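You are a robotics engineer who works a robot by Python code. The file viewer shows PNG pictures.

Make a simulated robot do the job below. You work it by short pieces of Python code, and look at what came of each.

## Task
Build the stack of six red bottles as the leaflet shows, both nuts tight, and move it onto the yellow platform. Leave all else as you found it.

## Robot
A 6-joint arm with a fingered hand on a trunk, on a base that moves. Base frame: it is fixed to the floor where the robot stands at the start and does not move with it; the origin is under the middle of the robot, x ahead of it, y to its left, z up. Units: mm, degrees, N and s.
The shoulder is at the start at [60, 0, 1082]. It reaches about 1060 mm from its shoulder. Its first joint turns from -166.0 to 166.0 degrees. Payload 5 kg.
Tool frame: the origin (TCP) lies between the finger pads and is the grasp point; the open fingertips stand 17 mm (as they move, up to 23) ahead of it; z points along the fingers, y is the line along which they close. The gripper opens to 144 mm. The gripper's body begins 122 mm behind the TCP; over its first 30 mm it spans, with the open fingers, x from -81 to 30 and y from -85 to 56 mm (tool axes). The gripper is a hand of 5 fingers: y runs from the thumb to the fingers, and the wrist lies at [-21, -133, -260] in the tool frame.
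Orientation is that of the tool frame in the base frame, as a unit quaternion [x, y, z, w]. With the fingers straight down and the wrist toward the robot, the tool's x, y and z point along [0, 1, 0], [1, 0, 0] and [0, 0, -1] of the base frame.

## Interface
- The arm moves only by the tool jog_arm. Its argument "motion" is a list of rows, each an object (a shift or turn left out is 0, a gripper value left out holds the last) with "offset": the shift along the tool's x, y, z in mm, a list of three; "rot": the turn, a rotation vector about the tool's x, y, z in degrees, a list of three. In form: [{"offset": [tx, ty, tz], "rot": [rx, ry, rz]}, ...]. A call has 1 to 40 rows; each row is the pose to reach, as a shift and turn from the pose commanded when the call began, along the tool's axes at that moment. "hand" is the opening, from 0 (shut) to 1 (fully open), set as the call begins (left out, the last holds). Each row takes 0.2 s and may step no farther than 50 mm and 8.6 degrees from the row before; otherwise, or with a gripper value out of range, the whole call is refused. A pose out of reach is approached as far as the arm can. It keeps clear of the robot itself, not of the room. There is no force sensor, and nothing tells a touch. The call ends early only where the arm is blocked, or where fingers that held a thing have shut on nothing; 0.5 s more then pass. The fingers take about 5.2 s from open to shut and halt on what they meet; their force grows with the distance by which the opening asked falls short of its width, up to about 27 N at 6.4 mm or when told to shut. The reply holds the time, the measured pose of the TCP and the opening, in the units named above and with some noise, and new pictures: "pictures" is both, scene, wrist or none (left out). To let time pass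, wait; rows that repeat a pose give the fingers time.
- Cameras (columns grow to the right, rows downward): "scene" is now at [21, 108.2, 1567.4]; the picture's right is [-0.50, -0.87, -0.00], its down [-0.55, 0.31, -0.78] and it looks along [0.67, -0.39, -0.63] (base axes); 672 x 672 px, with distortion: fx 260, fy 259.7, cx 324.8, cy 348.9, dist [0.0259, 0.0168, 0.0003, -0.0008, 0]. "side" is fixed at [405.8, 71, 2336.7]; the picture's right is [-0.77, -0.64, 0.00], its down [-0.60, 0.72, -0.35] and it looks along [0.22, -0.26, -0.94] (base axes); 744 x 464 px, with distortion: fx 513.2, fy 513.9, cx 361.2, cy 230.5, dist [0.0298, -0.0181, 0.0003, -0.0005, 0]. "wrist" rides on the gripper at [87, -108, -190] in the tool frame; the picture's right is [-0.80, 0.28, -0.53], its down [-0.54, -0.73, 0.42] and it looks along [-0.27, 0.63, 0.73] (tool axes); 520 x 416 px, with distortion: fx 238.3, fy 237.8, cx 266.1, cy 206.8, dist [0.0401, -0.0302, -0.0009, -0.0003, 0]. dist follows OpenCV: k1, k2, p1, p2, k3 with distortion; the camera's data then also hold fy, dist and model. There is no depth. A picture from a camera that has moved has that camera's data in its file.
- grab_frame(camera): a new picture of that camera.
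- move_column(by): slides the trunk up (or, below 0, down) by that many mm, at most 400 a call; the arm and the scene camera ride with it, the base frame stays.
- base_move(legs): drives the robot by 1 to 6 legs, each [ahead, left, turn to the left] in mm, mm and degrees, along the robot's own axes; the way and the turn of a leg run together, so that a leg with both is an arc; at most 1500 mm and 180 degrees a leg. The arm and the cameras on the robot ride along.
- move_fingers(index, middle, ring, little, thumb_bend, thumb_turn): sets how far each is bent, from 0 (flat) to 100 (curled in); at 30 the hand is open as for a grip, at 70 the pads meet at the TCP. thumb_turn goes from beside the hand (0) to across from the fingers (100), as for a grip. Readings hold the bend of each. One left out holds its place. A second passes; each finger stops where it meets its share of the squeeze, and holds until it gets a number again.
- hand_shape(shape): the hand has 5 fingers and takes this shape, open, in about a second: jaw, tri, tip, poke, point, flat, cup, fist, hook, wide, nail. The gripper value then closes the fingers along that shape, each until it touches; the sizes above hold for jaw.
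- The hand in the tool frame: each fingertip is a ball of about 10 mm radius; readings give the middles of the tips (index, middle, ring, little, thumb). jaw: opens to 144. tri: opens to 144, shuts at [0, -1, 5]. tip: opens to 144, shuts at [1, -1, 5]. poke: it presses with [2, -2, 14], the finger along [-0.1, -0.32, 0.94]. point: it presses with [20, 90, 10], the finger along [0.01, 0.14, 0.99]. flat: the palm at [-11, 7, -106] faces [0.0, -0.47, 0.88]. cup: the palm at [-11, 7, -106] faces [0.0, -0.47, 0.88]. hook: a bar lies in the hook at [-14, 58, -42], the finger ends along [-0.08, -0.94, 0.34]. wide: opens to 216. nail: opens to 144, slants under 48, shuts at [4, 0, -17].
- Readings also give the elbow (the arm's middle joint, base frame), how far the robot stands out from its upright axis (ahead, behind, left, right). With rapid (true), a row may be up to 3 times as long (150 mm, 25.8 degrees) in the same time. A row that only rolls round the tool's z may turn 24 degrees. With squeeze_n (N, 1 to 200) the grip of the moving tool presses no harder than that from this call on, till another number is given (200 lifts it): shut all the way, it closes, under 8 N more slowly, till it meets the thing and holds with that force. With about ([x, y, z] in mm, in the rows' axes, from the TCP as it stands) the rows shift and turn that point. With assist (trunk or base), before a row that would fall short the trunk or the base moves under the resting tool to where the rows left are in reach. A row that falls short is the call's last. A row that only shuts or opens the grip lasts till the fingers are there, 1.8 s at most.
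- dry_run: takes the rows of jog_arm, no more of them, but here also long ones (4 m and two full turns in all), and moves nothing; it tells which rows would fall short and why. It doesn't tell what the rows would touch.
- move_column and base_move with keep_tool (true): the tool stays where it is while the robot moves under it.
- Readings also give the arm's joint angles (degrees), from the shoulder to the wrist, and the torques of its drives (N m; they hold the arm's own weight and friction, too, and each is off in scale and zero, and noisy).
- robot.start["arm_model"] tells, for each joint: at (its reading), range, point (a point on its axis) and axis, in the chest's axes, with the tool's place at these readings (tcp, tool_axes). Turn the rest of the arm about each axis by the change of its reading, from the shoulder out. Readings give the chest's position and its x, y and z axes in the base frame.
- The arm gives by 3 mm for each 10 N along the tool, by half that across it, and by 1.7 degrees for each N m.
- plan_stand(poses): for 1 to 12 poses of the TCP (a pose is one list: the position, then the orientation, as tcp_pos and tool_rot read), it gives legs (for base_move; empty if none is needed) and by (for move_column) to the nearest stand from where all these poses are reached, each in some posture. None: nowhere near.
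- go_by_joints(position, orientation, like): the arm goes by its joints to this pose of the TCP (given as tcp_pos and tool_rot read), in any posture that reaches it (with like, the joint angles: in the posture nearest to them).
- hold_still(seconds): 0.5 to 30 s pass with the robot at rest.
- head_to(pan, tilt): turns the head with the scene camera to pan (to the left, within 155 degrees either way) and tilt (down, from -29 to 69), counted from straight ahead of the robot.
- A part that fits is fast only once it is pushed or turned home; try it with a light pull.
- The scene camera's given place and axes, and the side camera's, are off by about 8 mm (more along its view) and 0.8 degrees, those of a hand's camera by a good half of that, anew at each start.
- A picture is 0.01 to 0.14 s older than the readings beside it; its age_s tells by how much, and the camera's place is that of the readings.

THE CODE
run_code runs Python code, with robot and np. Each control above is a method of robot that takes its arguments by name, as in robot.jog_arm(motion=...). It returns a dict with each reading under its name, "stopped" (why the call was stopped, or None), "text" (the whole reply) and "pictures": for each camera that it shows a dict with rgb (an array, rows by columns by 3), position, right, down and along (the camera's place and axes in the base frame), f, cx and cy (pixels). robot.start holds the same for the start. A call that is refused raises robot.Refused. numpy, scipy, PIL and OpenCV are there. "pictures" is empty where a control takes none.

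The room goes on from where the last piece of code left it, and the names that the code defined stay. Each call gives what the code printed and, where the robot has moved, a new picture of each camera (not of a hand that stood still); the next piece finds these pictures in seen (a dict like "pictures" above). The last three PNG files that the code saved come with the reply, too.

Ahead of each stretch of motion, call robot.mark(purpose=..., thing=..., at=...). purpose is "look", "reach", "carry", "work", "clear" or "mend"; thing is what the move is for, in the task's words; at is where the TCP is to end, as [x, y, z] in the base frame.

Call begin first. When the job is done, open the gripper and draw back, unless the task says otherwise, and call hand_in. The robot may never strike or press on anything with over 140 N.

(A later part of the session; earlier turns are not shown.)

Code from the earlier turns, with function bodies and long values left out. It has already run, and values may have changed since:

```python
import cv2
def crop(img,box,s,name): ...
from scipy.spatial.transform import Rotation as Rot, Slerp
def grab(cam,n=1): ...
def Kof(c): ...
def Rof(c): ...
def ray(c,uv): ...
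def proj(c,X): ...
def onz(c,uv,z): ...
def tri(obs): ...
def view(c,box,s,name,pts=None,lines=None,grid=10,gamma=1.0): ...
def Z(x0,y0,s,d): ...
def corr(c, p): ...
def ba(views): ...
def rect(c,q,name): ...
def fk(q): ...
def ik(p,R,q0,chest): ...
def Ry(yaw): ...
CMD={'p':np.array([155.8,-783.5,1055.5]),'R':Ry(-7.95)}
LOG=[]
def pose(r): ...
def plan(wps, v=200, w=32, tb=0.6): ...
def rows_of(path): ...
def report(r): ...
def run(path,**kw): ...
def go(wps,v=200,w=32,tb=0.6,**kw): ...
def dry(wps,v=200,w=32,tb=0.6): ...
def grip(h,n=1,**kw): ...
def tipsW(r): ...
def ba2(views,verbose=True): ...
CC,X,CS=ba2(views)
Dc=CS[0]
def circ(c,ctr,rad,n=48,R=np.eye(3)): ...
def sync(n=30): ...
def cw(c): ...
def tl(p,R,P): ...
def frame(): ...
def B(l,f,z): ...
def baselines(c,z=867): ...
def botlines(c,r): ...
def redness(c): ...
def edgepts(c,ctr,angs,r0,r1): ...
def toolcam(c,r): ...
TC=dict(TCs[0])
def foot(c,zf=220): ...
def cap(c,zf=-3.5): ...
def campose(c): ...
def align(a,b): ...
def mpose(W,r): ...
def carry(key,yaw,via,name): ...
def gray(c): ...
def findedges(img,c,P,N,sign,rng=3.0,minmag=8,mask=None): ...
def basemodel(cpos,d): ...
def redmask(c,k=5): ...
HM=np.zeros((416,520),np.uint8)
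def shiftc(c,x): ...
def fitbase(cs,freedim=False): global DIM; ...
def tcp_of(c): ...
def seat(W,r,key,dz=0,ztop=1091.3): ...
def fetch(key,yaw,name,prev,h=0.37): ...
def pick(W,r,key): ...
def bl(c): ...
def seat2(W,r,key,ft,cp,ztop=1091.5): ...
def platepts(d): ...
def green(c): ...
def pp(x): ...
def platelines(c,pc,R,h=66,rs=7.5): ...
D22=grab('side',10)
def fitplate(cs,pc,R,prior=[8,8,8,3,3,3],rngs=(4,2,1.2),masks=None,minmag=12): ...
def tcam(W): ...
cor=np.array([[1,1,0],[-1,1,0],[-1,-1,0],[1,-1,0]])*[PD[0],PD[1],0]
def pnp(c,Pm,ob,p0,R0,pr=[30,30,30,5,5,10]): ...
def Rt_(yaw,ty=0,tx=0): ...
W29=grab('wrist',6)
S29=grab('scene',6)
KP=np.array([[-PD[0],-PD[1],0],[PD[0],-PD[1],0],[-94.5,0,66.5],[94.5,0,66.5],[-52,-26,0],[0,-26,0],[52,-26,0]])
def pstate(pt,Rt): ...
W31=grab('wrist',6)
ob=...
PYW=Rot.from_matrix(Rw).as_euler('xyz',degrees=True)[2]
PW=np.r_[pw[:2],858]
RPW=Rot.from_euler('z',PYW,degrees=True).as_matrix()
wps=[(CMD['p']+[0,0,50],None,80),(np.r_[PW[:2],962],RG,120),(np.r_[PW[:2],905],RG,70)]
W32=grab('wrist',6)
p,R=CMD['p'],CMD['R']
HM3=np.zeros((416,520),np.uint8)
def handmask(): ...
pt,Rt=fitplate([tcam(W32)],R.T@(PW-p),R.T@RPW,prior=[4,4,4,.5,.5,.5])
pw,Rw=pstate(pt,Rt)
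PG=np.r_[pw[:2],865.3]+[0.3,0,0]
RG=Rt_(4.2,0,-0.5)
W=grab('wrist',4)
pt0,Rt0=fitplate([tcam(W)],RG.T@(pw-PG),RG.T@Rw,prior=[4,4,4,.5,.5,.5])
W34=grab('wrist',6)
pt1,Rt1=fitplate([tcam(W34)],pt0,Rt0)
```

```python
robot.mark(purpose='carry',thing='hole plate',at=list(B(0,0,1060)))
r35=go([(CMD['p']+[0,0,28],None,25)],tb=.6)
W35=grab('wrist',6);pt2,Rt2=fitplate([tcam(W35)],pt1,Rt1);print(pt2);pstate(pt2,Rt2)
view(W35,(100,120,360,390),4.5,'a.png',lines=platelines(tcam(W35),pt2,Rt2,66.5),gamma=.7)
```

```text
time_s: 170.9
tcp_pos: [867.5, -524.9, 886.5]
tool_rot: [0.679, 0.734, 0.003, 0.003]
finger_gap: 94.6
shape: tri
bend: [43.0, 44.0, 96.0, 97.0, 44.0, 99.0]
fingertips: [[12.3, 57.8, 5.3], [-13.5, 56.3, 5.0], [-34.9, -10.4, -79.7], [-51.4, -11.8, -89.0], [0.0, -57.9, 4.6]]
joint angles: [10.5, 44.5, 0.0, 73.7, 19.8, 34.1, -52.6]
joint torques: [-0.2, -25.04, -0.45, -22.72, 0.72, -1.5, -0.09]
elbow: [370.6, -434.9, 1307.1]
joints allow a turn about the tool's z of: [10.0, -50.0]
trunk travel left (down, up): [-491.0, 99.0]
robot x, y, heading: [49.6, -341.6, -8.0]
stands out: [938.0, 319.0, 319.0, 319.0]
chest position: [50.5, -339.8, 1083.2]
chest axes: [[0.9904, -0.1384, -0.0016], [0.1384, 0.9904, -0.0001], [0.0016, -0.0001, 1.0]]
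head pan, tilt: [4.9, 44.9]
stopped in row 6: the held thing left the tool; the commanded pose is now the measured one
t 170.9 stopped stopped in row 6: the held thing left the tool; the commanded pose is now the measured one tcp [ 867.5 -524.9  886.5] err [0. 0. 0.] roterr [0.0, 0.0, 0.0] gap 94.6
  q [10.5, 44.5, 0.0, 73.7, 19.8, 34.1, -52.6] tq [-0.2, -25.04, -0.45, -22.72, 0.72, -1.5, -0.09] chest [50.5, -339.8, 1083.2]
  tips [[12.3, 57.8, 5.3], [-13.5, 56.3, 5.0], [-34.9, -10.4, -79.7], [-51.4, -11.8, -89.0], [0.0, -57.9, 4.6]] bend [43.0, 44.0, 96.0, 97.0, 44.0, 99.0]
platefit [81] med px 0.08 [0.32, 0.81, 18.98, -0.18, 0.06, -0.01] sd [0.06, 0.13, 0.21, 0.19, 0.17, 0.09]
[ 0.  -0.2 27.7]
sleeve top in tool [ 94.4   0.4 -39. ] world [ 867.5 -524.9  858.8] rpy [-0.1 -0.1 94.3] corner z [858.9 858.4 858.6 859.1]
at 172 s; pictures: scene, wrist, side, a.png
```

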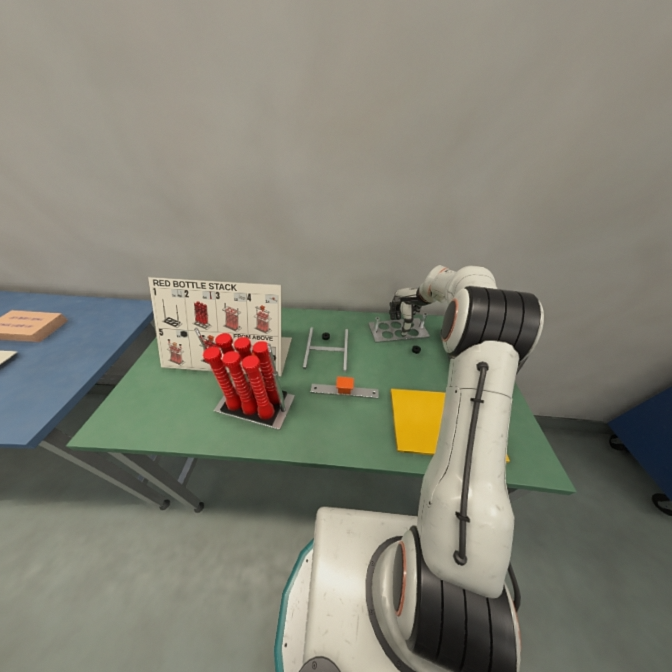

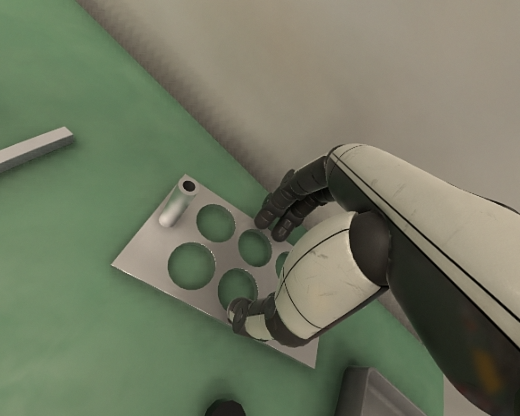

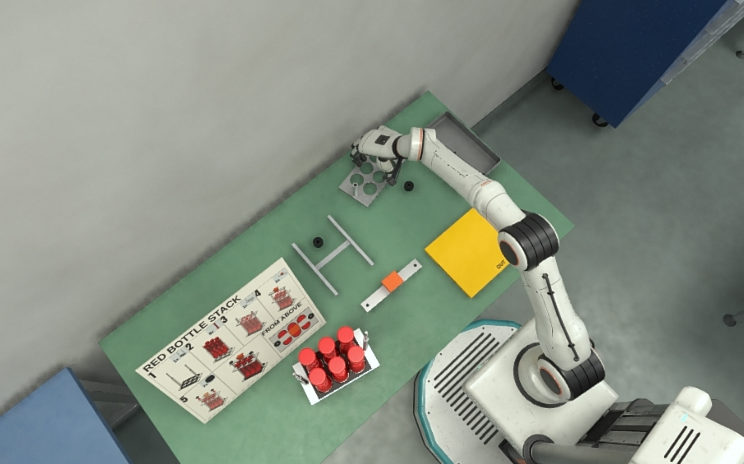

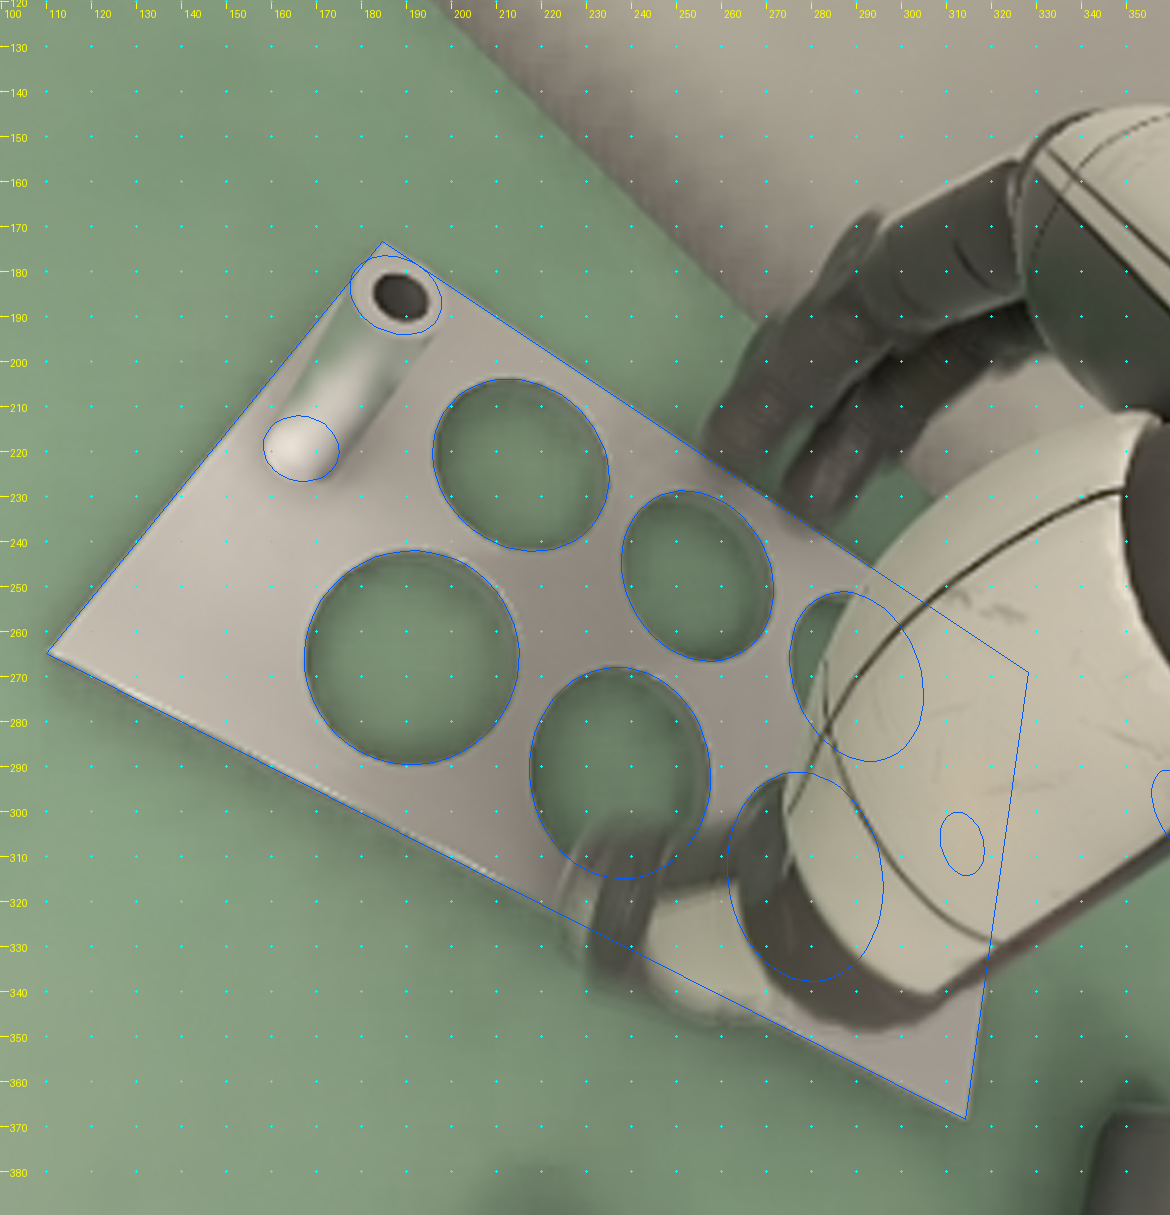

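```python
pw,Rw=pstate(pt2,Rt2)
D=grab('side',4)
view(D22,(400,100,510,200),9,'a.png')
Dt=seen['side']
view(W29,(250,125,320,185),12,'b.png')
view(S29,(435,320,520,390),11,'c.png')
```

```text
sleeve top in tool [ 94.4   0.4 -39. ] world [ 867.5 -524.9  858.8] rpy [-0.1 -0.1 94.3] corner z [858.9 858.4 858.6 859.1]
at 174 s; pictures: a.png, b.png, c.png
```

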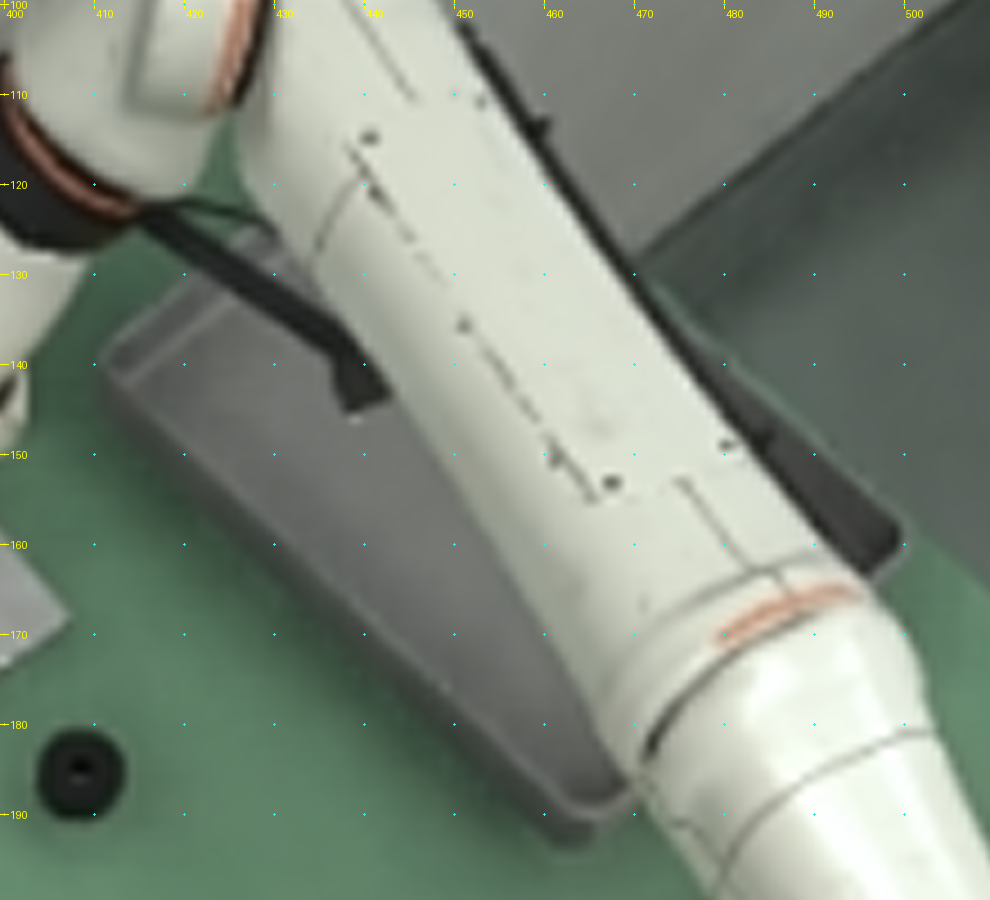

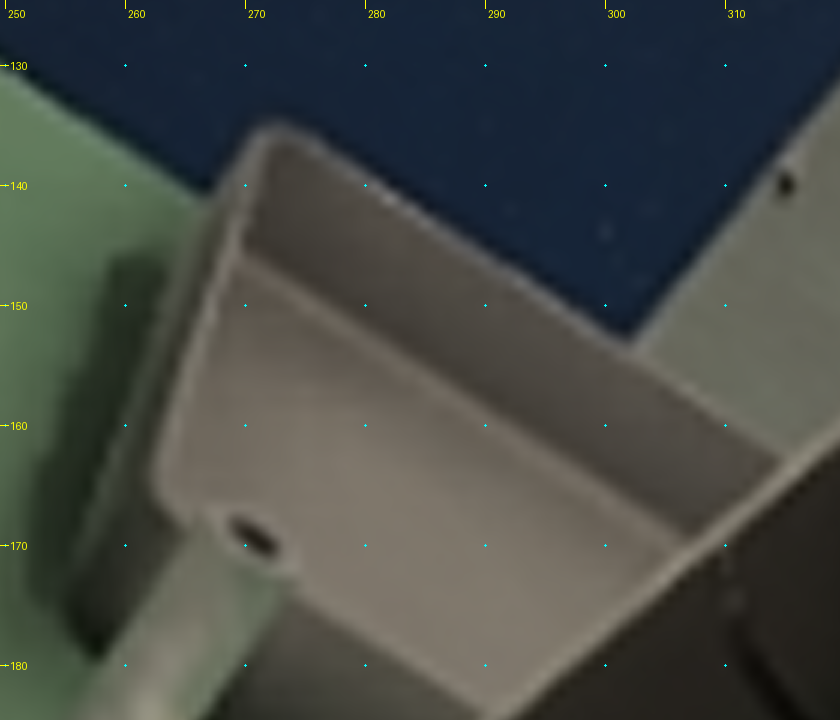

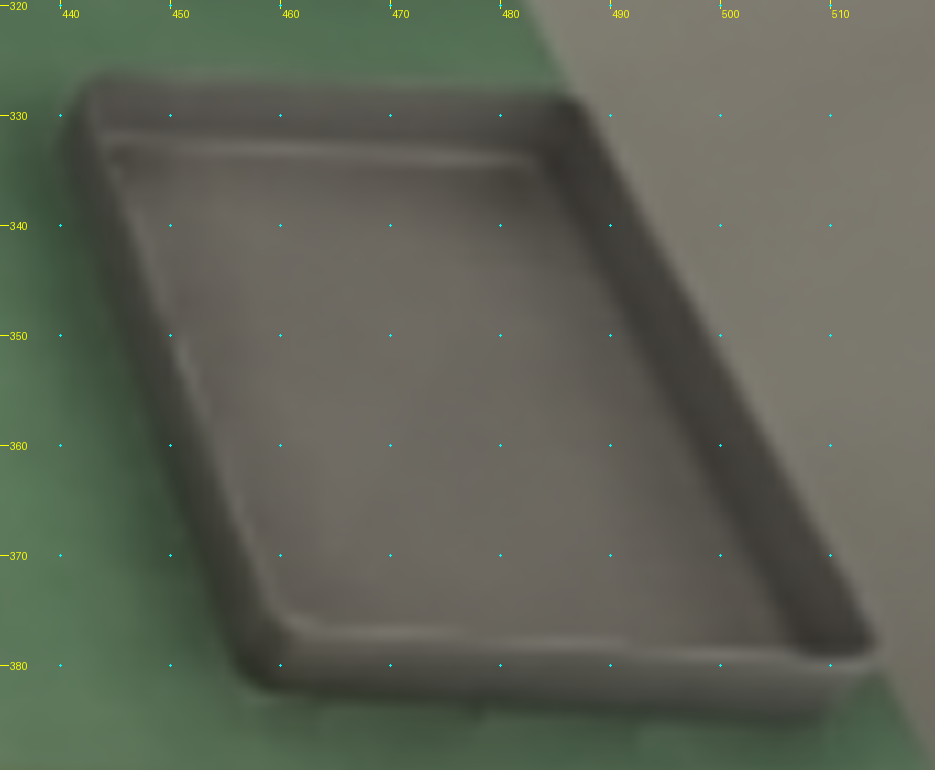

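```python
Sc=corr(S29,CC['scene'])
print(tri([(Dc,(411,139.6)),(Sc,(442.5,327)),(cw(W29),(263,166))]))
print(tri([(Dc,(464.6,190.3)),(Sc,(460,376.4)),(CS[4],(214,86.3))]))
print(pw+cor@Rw.T, pw+Rw@[-94.5,0,66.5])
```

```text
(array([ 841.2, -684.9,  882.5]), [array([ 0.3, -0.2]), array([-0.1, -0.3]), array([-0.1,  0.7])])
(array([ 601.2, -651.7,  884.2]), [array([0.1, 0.1]), array([ 0.1, -0.6]), array([-0.5,  0.5])])
[[ 802.3 -421.4  858.9]
 [ 818.6 -636.9  858.4]
 [ 932.7 -628.3  858.6]
 [ 916.4 -412.8  859.1]] [ 874.5 -619.3  925. ]
at 174 s; pictures: none, as the robot has not moved
```

```python
LOG.clear()
SR=pw+Rw@[-94.5,0,66.5];RG=Ry(4.3);PG=SR-[0,0,17]-RG@np.array([0,2.3,5])
robot.mark(purpose='mend',thing='hole plate',at=list(PG))
wps=[(np.r_[CMD['p'][:2],958],RG,90),(np.r_[PG[:2],958],RG,110),(PG,None,60)]
dry(wps)
r=go(wps,hand=0.27,tb=.5)
W=grab('wrist',4)
def handmask(): return HM>0
pt0,Rt0=fitplate([tcam(W)],RG.T@(pw-PG),RG.T@Rw,prior=[3,3,3,.4,.4,.4]);print('sleeve in tool',pt0+Rt0@[-94.5,0,49.5])
view(W,(20,120,340,350),4,'a.png',lines=platelines(tcam(W),pt0,Rt0,66.5),gamma=.7)
```

```text
16 every row is in reach
fingertips at the last pose, as now bent (base frame): [[879.0, -605.0, 907.0], [885.0, -631.0, 908.0], [862.0, -654.0, 991.0], [863.0, -671.0, 1001.0], [857.0, -619.0, 908.0]]
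t 177.5 stopped None tcp [ 870.5 -620.4  911.6] err [-1.7 -1.  -1.4] roterr [0.08, -0.08, 0.16] gap 36.6
  q [17.7, 50.7, 0.0, 58.9, 15.3, 47.2, -58.8] tq [-0.29, -27.84, -0.42, -23.06, 1.18, -1.4, -0.11] chest [50.7, -340.2, 1083.2]
  tips [[12.7, 29.6, 6.1], [-11.8, 29.0, 5.0], [-34.3, -11.1, -78.5], [-51.5, -11.8, -87.9], [0.7, -31.1, 5.5]] bend [59.0, 59.0, 95.0, 96.0, 60.0, 100.0]
platefit [116] med px 0.09 [0.59, -0.18, 0.47, -0.01, -0.07, 0.21] sd [0.06, 0.09, 0.2, 0.13, 0.13, 0.06]
sleeve in tool [0.7 1.8 5.4]
at 177 s; pictures: scene, wrist, side, a.png
```

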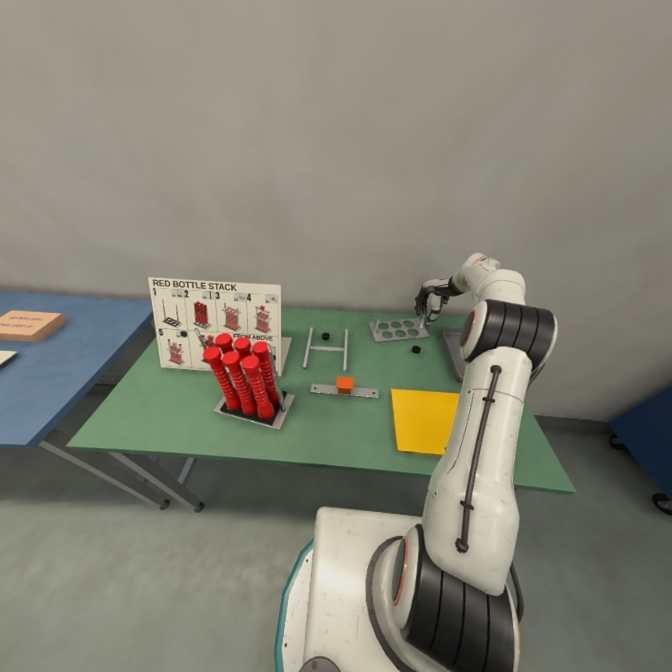

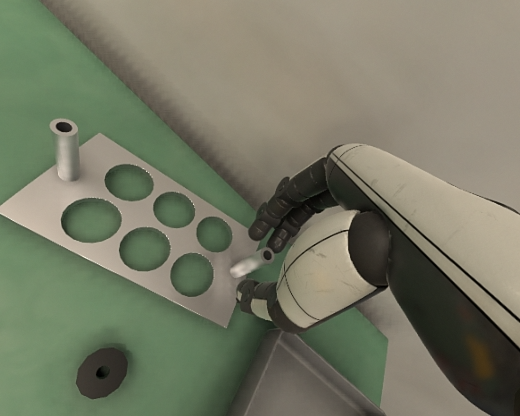

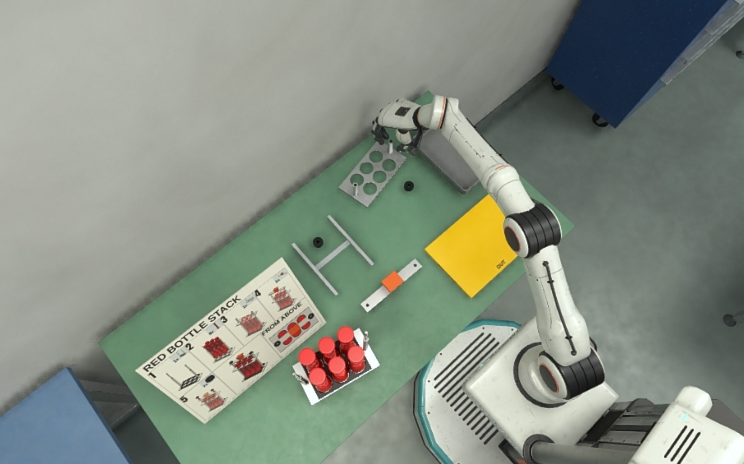

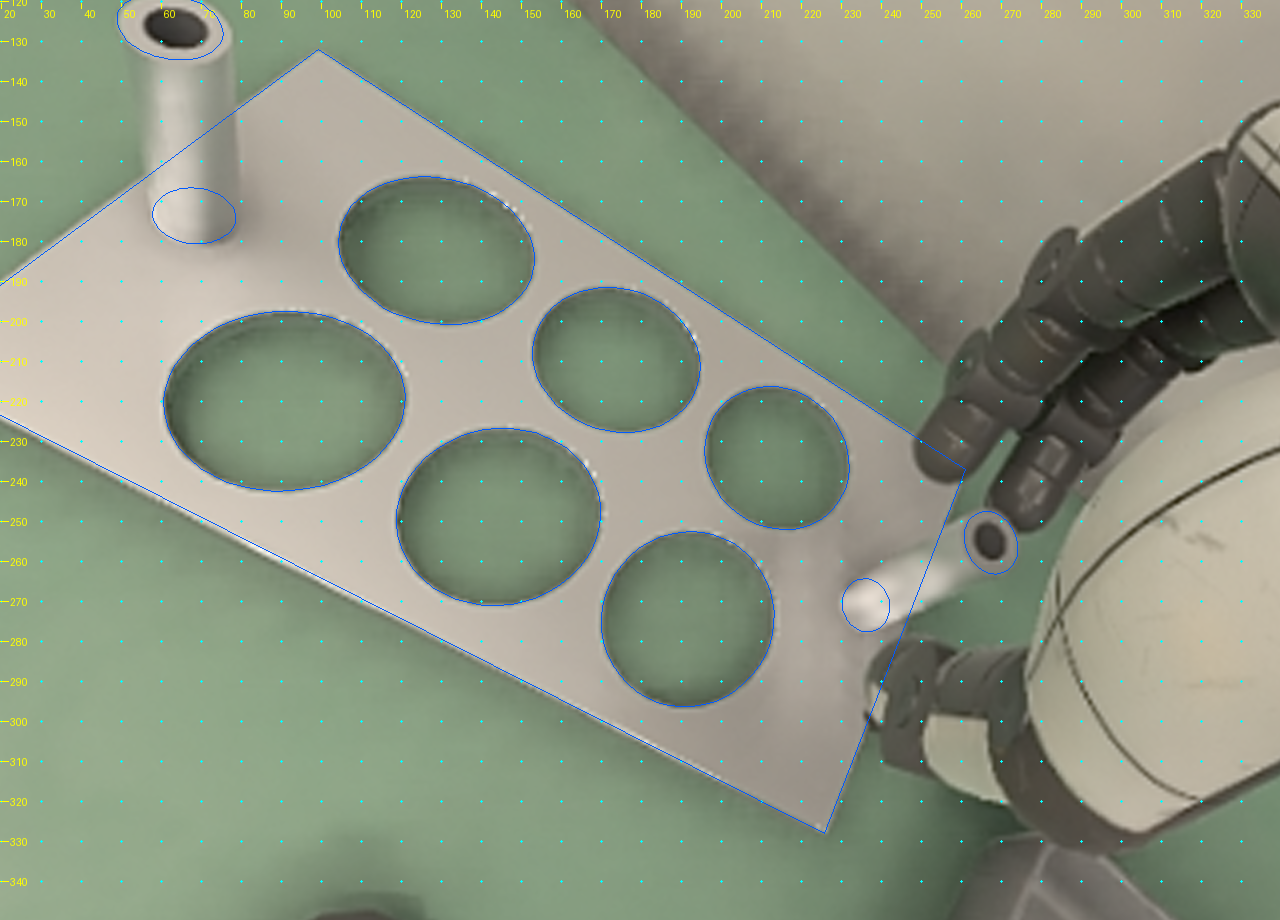

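```python
def ppose(xy,yaw,pitch):
    R=Rot.from_euler('ZY',[yaw,pitch],degrees=True).as_matrix()
    c=np.zeros(3);c[:2]=np.array(xy)-(R@[-94,0,0])[:2];c[2]=850.6-(R@[108,0,-8])[2];return c,R
def hand_for(c,R,pt,Rt): Rh=R@Rt.T;return c-Rh@pt,Rh
rim=np.linspace([838,-682,884],[770,-672.6,884],10)
def gapz(pitch):
    c,R=ppose((832,-700),83,pitch);q=(rim-c)@R;return np.min(-8-q[:,2]),q[[0,-1],:2]
pit=[p for p in np.arange(8,14,.1) if gapz(p)[0]>0][0];print(pit,gapz(pit),gapz(13.5)[0])
grip(0.0,n=2,squeeze_n=20)
wps=[(*hand_for(*ppose(SR[:2]+[0,2],94.3,13.5),pt0,Rt0),45),(*hand_for(*ppose((832,-700),83,13.5),pt0,Rt0),50),(*hand_for(*ppose((832,-700),83,pit),pt0,Rt0),20)]
dry(wps,w=14)
r=go(wps,w=14,tb=.5)
W=grab('wrist',4)
pt,Rt=fitplate([tcam(W)],pt0,Rt0,rngs=(8,4,2,1.2));pw,Rw=pstate(pt,Rt)
view(W,(20,120,340,400),4,'a.png',lines=platelines(tcam(W),pt,Rt,66.5),gamma=.7)
```

```text
10.69999999999999 (np.float64(0.11104376682456163), array([[-73.5,  -3.8],
       [-72.5,  64.9]])) 8.35507573656417
t 179.6 stopped None tcp [ 870.3 -620.6  911.5] err [-1.9 -1.2 -1.5] roterr [0.08, -0.08, 0.16] gap 3.2
  q [17.7, 50.6, 0.0, 59.1, 15.5, 47.0, -58.9] tq [-0.35, -27.65, -0.31, -24.4, 1.22, -1.35, -0.05] chest [50.6, -340.2, 1083.2]
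  tips [[12.4, 11.3, 5.9], [-13.5, 12.1, 5.3], [-35.3, -9.8, -86.9], [-51.4, -9.2, -94.4], [-0.2, -11.7, 4.1]] bend [69.0, 69.0, 99.0, 100.0, 69.0, 100.0]
20 every row is in reach
fingertips at the last pose, as now bent (base frame): [[842.0, -680.0, 942.0], [840.0, -705.0, 947.0], [818.0, -707.0, 1042.0], [817.0, -721.0, 1053.0], [818.0, -689.0, 946.0]]
t 183.8 stopped None tcp [ 829.3 -690.2  950.6] err [-2.   0.6  0.5] roterr [-0.36, 0.3, 0.19] gap 3.9
  q [18.7, 41.7, 0.0, 68.8, -2.9, 36.7, -37.5] tq [0.77, -26.32, -0.13, -24.91, 0.29, -2.84, -0.14] chest [50.6, -340.3, 1083.2]
  tips [[12.4, 11.3, 5.9], [-13.5, 12.1, 5.3], [-35.7, -6.2, -93.1], [-53.5, -7.8, -99.6], [-0.4, -12.0, 4.1]] bend [69.0, 69.0, 100.0, 100.0, 69.0, 100.0]
platefit [115] med px 0.09 [-0.65, 2.58, 0.01, -0.37, -0.18, -0.33] sd [0.05, 0.09, 0.19, 0.13, 0.13, 0.06]
sleeve top in tool [189.2   4.  -11.6] world [ 845.7 -609.3  878.6] rpy [-0.3 10.9 83.3] corner z [857.9 898.7 899.3 858.5]
at 184 s; pictures: scene, wrist, side, a.png
```

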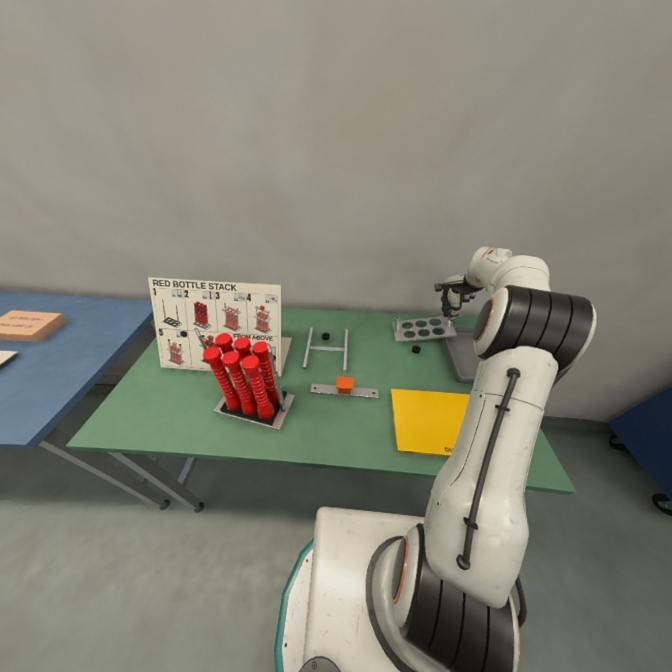

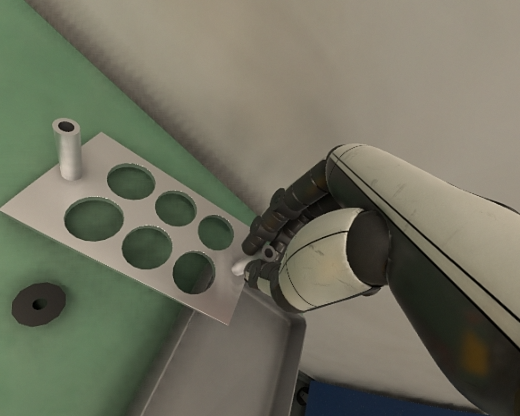

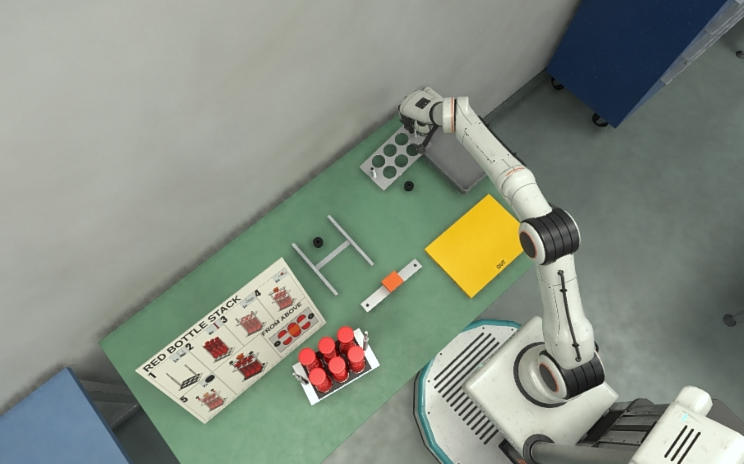

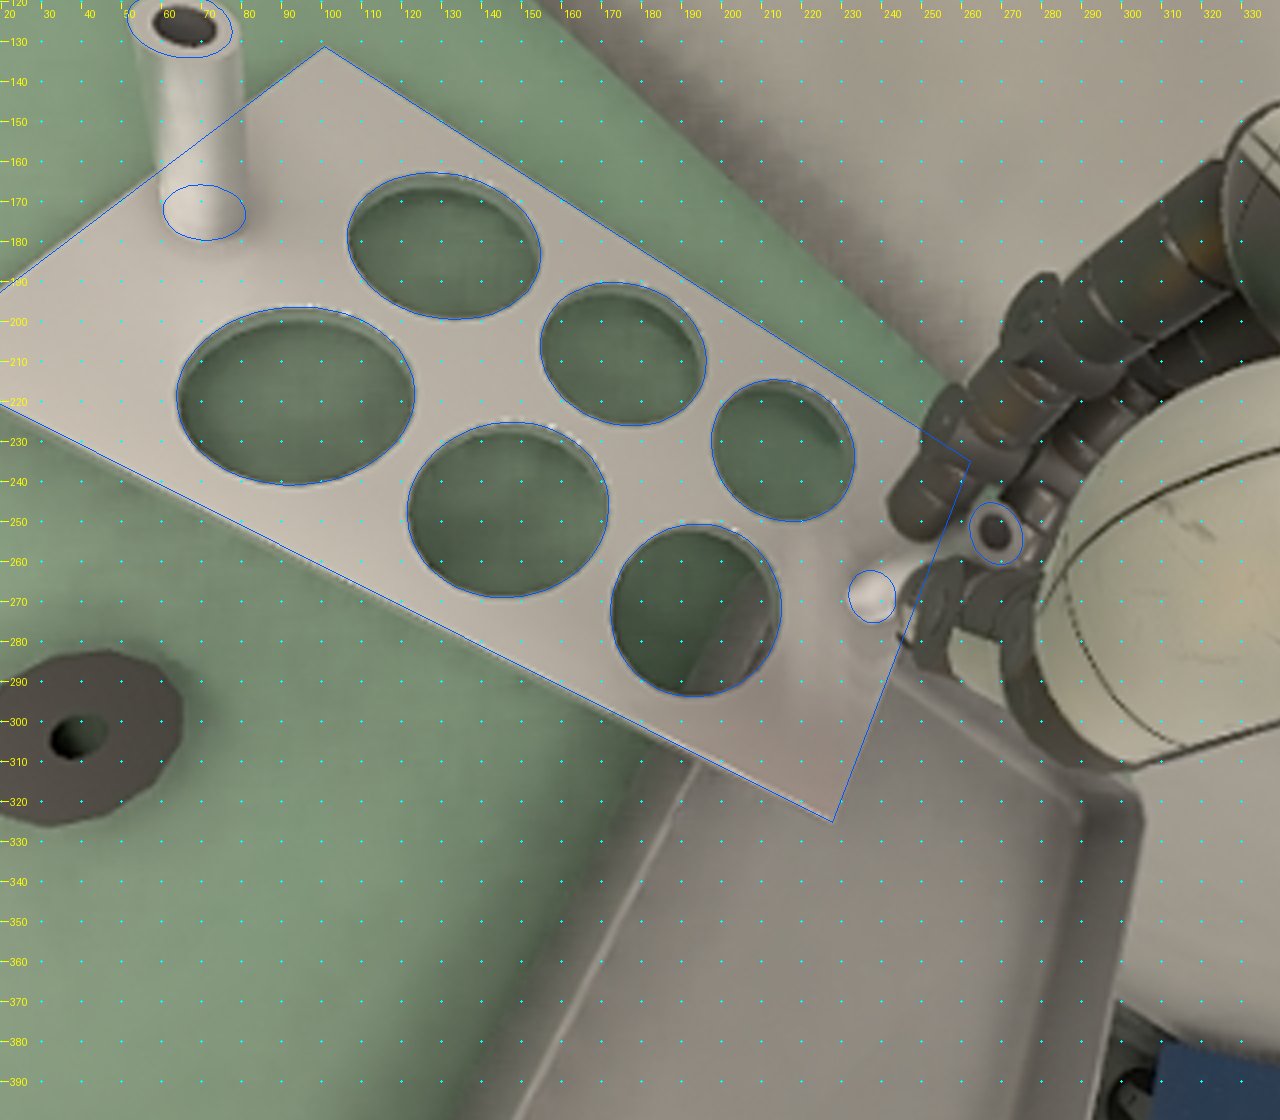

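```python
grip(0.2)
W=grab('wrist',4);pt,Rt=fitplate([tcam(W)],pt,Rt);pw,Rw=pstate(pt,Rt)
RPT=np.array([[1,0,0],[0,-1,0],[0,0,-1.]])@Rot.from_euler('x',-0.9,degrees=True).as_matrix()
RG=Rw@RPT;PG=pw-RG@[0,-1,-0.3];up=Rw[:,2]
wps=[(CMD['p']+up*38,None,70),(PG+up*92,RG,70),(PG+up*32,None,50)]
dry(wps)
robot.mark(purpose='reach',thing='hole plate',at=list(PG))
r=go(wps,hand=0.9)
def handmask(): return HM3>0
W=grab('wrist',6);pt,Rt=fitplate([tcam(W)],RG.T@(pw-CMD['p']),RG.T@Rw);pw,Rw=pstate(pt,Rt)
view(W,(100,120,360,416),4,'a.png',lines=platelines(tcam(W),pt,Rt,66.5),gamma=.7)
```

```text
t 185.1 stopped None tcp [ 830.4 -691.5  950.6] err [-0.9 -0.7  0.5] roterr [-0.39, -0.2, 0.08] gap 30.4
  q [18.8, 41.6, 0.0, 69.3, -2.3, 35.9, -37.7] tq [0.11, -25.77, -0.55, -23.74, 0.38, -2.6, -0.11] chest [50.4, -340.2, 1083.2]
  tips [[12.1, 24.0, 6.1], [-12.8, 24.8, 4.7], [-36.0, -10.2, -78.1], [-52.8, -11.1, -89.2], [0.8, -25.4, 4.1]] bend [62.0, 62.0, 95.0, 97.0, 61.0, 100.0]
platefit [114] med px 0.03 [-0.21, -0.01, -1.21, 0.55, 0.16, -0.43] sd [0.05, 0.09, 0.2, 0.13, 0.13, 0.06]
sleeve top in tool [188.8   3.9 -13. ] world [ 845.7 -609.3  879.9] rpy [ 0.3 10.7 83.8] corner z [860.1 900.3 899.6 859.4]
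19 every row is in reach
fingertips at the last pose, as now bent (base frame): [[871.0, -595.0, 903.0], [870.0, -618.0, 908.0], [833.0, -622.0, 994.0], [831.0, -636.0, 1008.0], [820.0, -601.0, 906.0]]
t 189.2 stopped None tcp [ 846.2 -602.   910.3] err [-1.4  1.5 -0.7] roterr [-0.38, 0.09, -0.1] gap 129.1
  q [11.3, 40.3, 0.0, 77.4, -8.7, 27.1, -22.1] tq [0.04, -25.03, -0.11, -22.71, 0.07, -2.88, 0.0] chest [50.5, -339.9, 1083.2]
  tips [[11.8, 75.8, 5.6], [-11.9, 74.3, 5.3], [-36.0, -10.2, -78.1], [-52.8, -10.7, -88.2], [-0.7, -75.8, 4.5]] bend [34.0, 34.0, 95.0, 96.0, 34.0, 98.0]
platefit [82] med px 0.09 [-1.0, 0.03, 0.84, -0.2, -0.13, -0.19] sd [0.06, 0.13, 0.21, 0.18, 0.16, 0.09]
sleeve top in tool [ 93.7  -1.  -33.7] world [ 845.7 -610.4  879.2] rpy [ 0.2 10.8 84. ] corner z [859.  899.7 899.4 858.7]
at 189 s; pictures: scene, wrist, side, a.png
```

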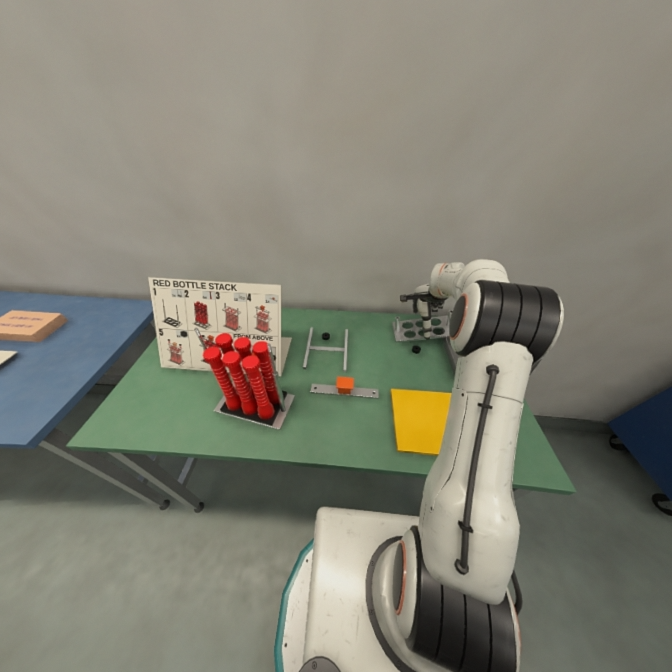

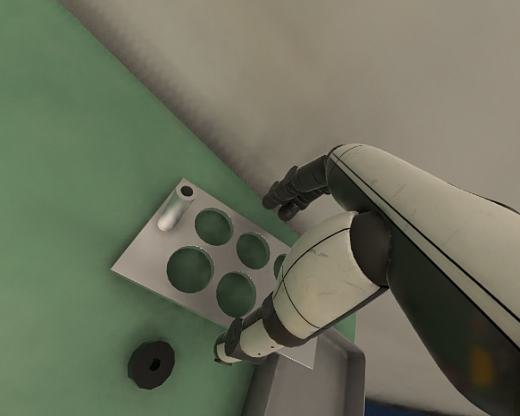

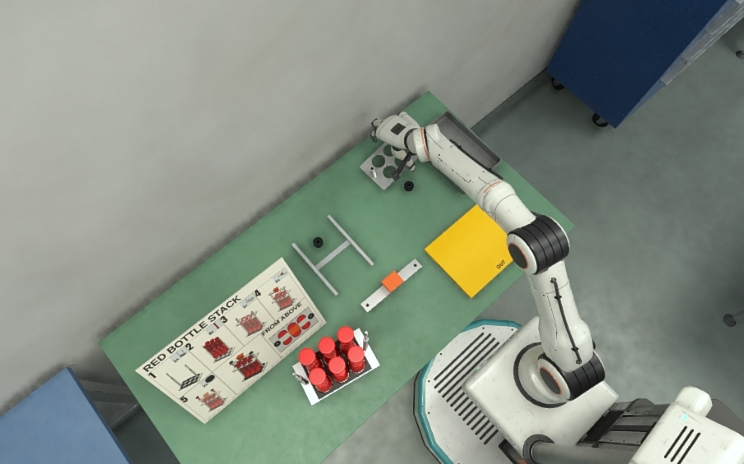

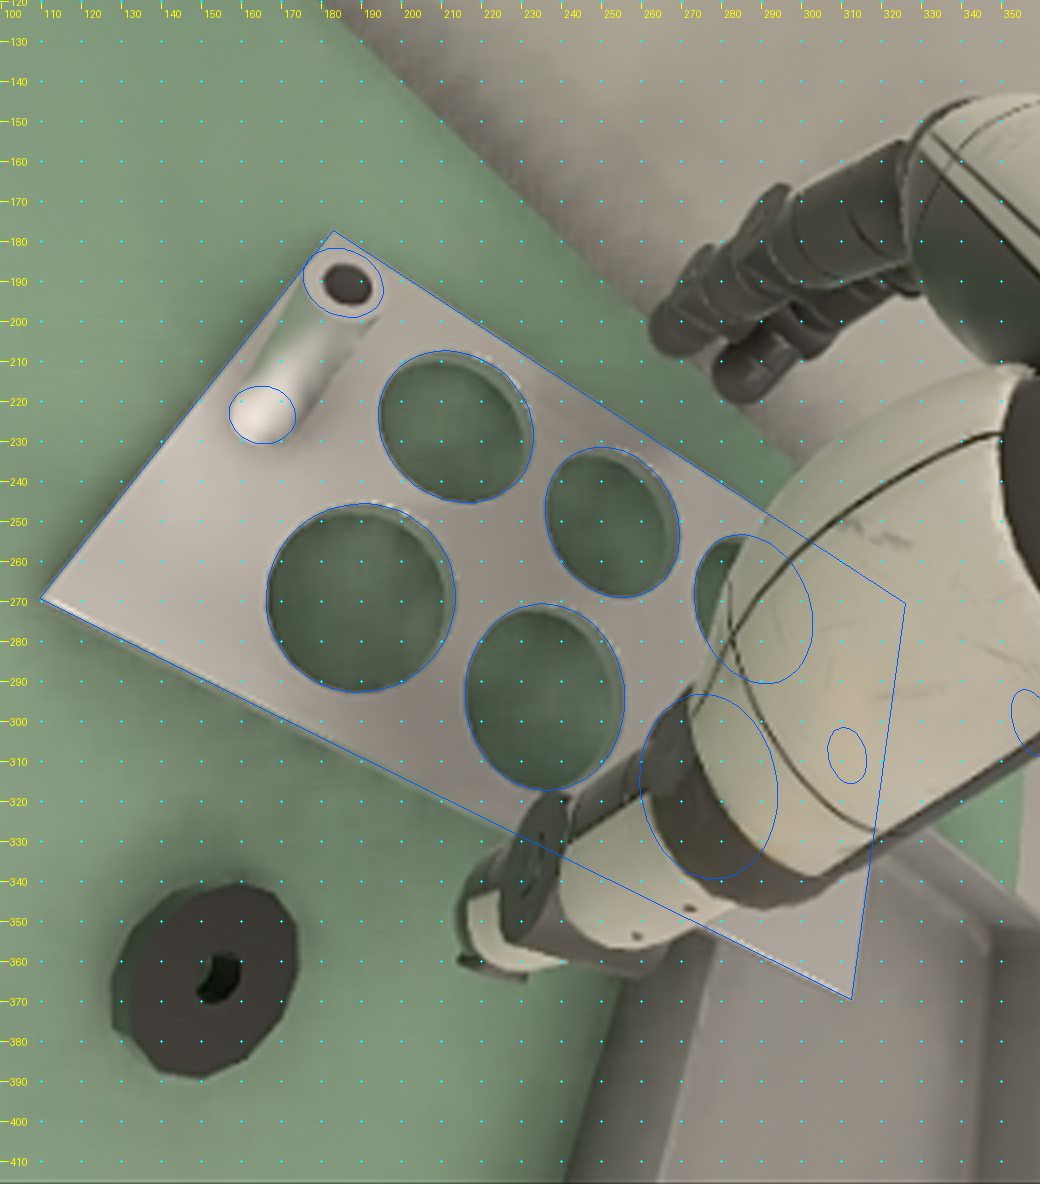

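```python
RG=Rw@RPT;PG=pw-RG@[0,-1,-0.3]
go([(PG,RG,45)],tb=.4)
r=grip(0.0,n=2,squeeze_n=27)
W=grab('wrist',6);pt1,Rt1=fitplate([tcam(W)],RG.T@(pw-PG),RG.T@Rw);print(pt1)
RL=Rot.from_euler('z',84,degrees=True).as_matrix()@RPT
r36=go([(PG+[0,0,12],RG,25),(PG+[-8,22,42],RL,40)],w=14,tb=.6)
W36=grab('wrist',6);pt2,Rt2=fitplate([tcam(W36)],pt1,Rt1);print(pt2);pstate(pt2,Rt2)
view(W36,(90,120,400,416),4,'a.png',lines=platelines(tcam(W36),pt2,Rt2,66.5),gamma=.7)
```

```text
t 190.9 stopped None tcp [ 845.1 -609.2  878.5] err [-1.5  1.3 -0.4] roterr [-0.17, -0.12, 0.28] gap 129.1
  q [12.1, 42.7, 0.0, 78.4, -5.1, 22.8, -24.2] tq [-0.58, -25.43, 0.02, -22.33, 0.06, -2.81, -0.06] chest [50.5, -340.0, 1083.2]
  tips [[11.8, 75.8, 5.6], [-11.9, 74.3, 5.3], [-36.0, -10.2, -78.1], [-52.8, -10.7, -88.2], [-0.7, -75.8, 4.5]] bend [34.0, 34.0, 95.0, 96.0, 34.0, 98.0]
t 192.8 stopped None tcp [ 845.1 -608.8  878.2] err [-1.5  1.7 -0.7] roterr [-0.25, -0.05, 0.11] gap 106.7
  q [12.0, 42.6, 0.0, 78.4, -5.4, 22.8, -23.9] tq [-0.05, -26.27, -0.29, -22.75, -0.02, -2.87, -0.06] chest [50.6, -340.0, 1083.2]
  tips [[11.9, 64.4, 6.7], [-12.1, 64.0, 5.2], [-35.2, -9.0, -88.2], [-51.9, -8.1, -97.6], [-0.1, -65.4, 3.9]] bend [40.0, 40.0, 100.0, 100.0, 41.0, 99.0]
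platefit [68] med px 0.08 [0.01, 0.79, -0.32, -0.05, -0.33, 0.27] sd [0.05, 0.14, 0.17, 0.19, 0.14, 0.1]
[ 0.  -0.2 -0.6]
t 195.5 stopped None tcp [ 837.6 -587.8  921.1] err [-1.   0.7  0.2] roterr [-0.12, -0.07, -0.16] gap 106.6
  q [14.7, 39.0, 0.0, 78.0, 13.6, 32.0, -40.8] tq [0.06, -26.57, -0.47, -25.63, 0.68, -2.19, -0.02] chest [50.7, -340.1, 1083.2]
  tips [[11.9, 64.4, 6.7], [-12.1, 64.0, 5.2], [-35.7, -7.0, -92.4], [-52.7, -7.5, -99.7], [-0.1, -65.4, 3.9]] bend [40.0, 40.0, 100.0, 100.0, 41.0, 99.0]
platefit [67] med px 0.09 [-0.1, 0.04, 0.29, -0.14, 0.63, -0.06] sd [0.06, 0.14, 0.17, 0.2, 0.14, 0.1]
[-0.1 -0.2 -0.3]
sleeve top in tool [ 94.    1.  -67.3] world [ 838.5 -588.6  921.3] rpy [-0.2 -0.3 83.8] corner z [921.7 920.5 920.9 922. ]
at 195 s; pictures: scene, wrist, side, a.png
```

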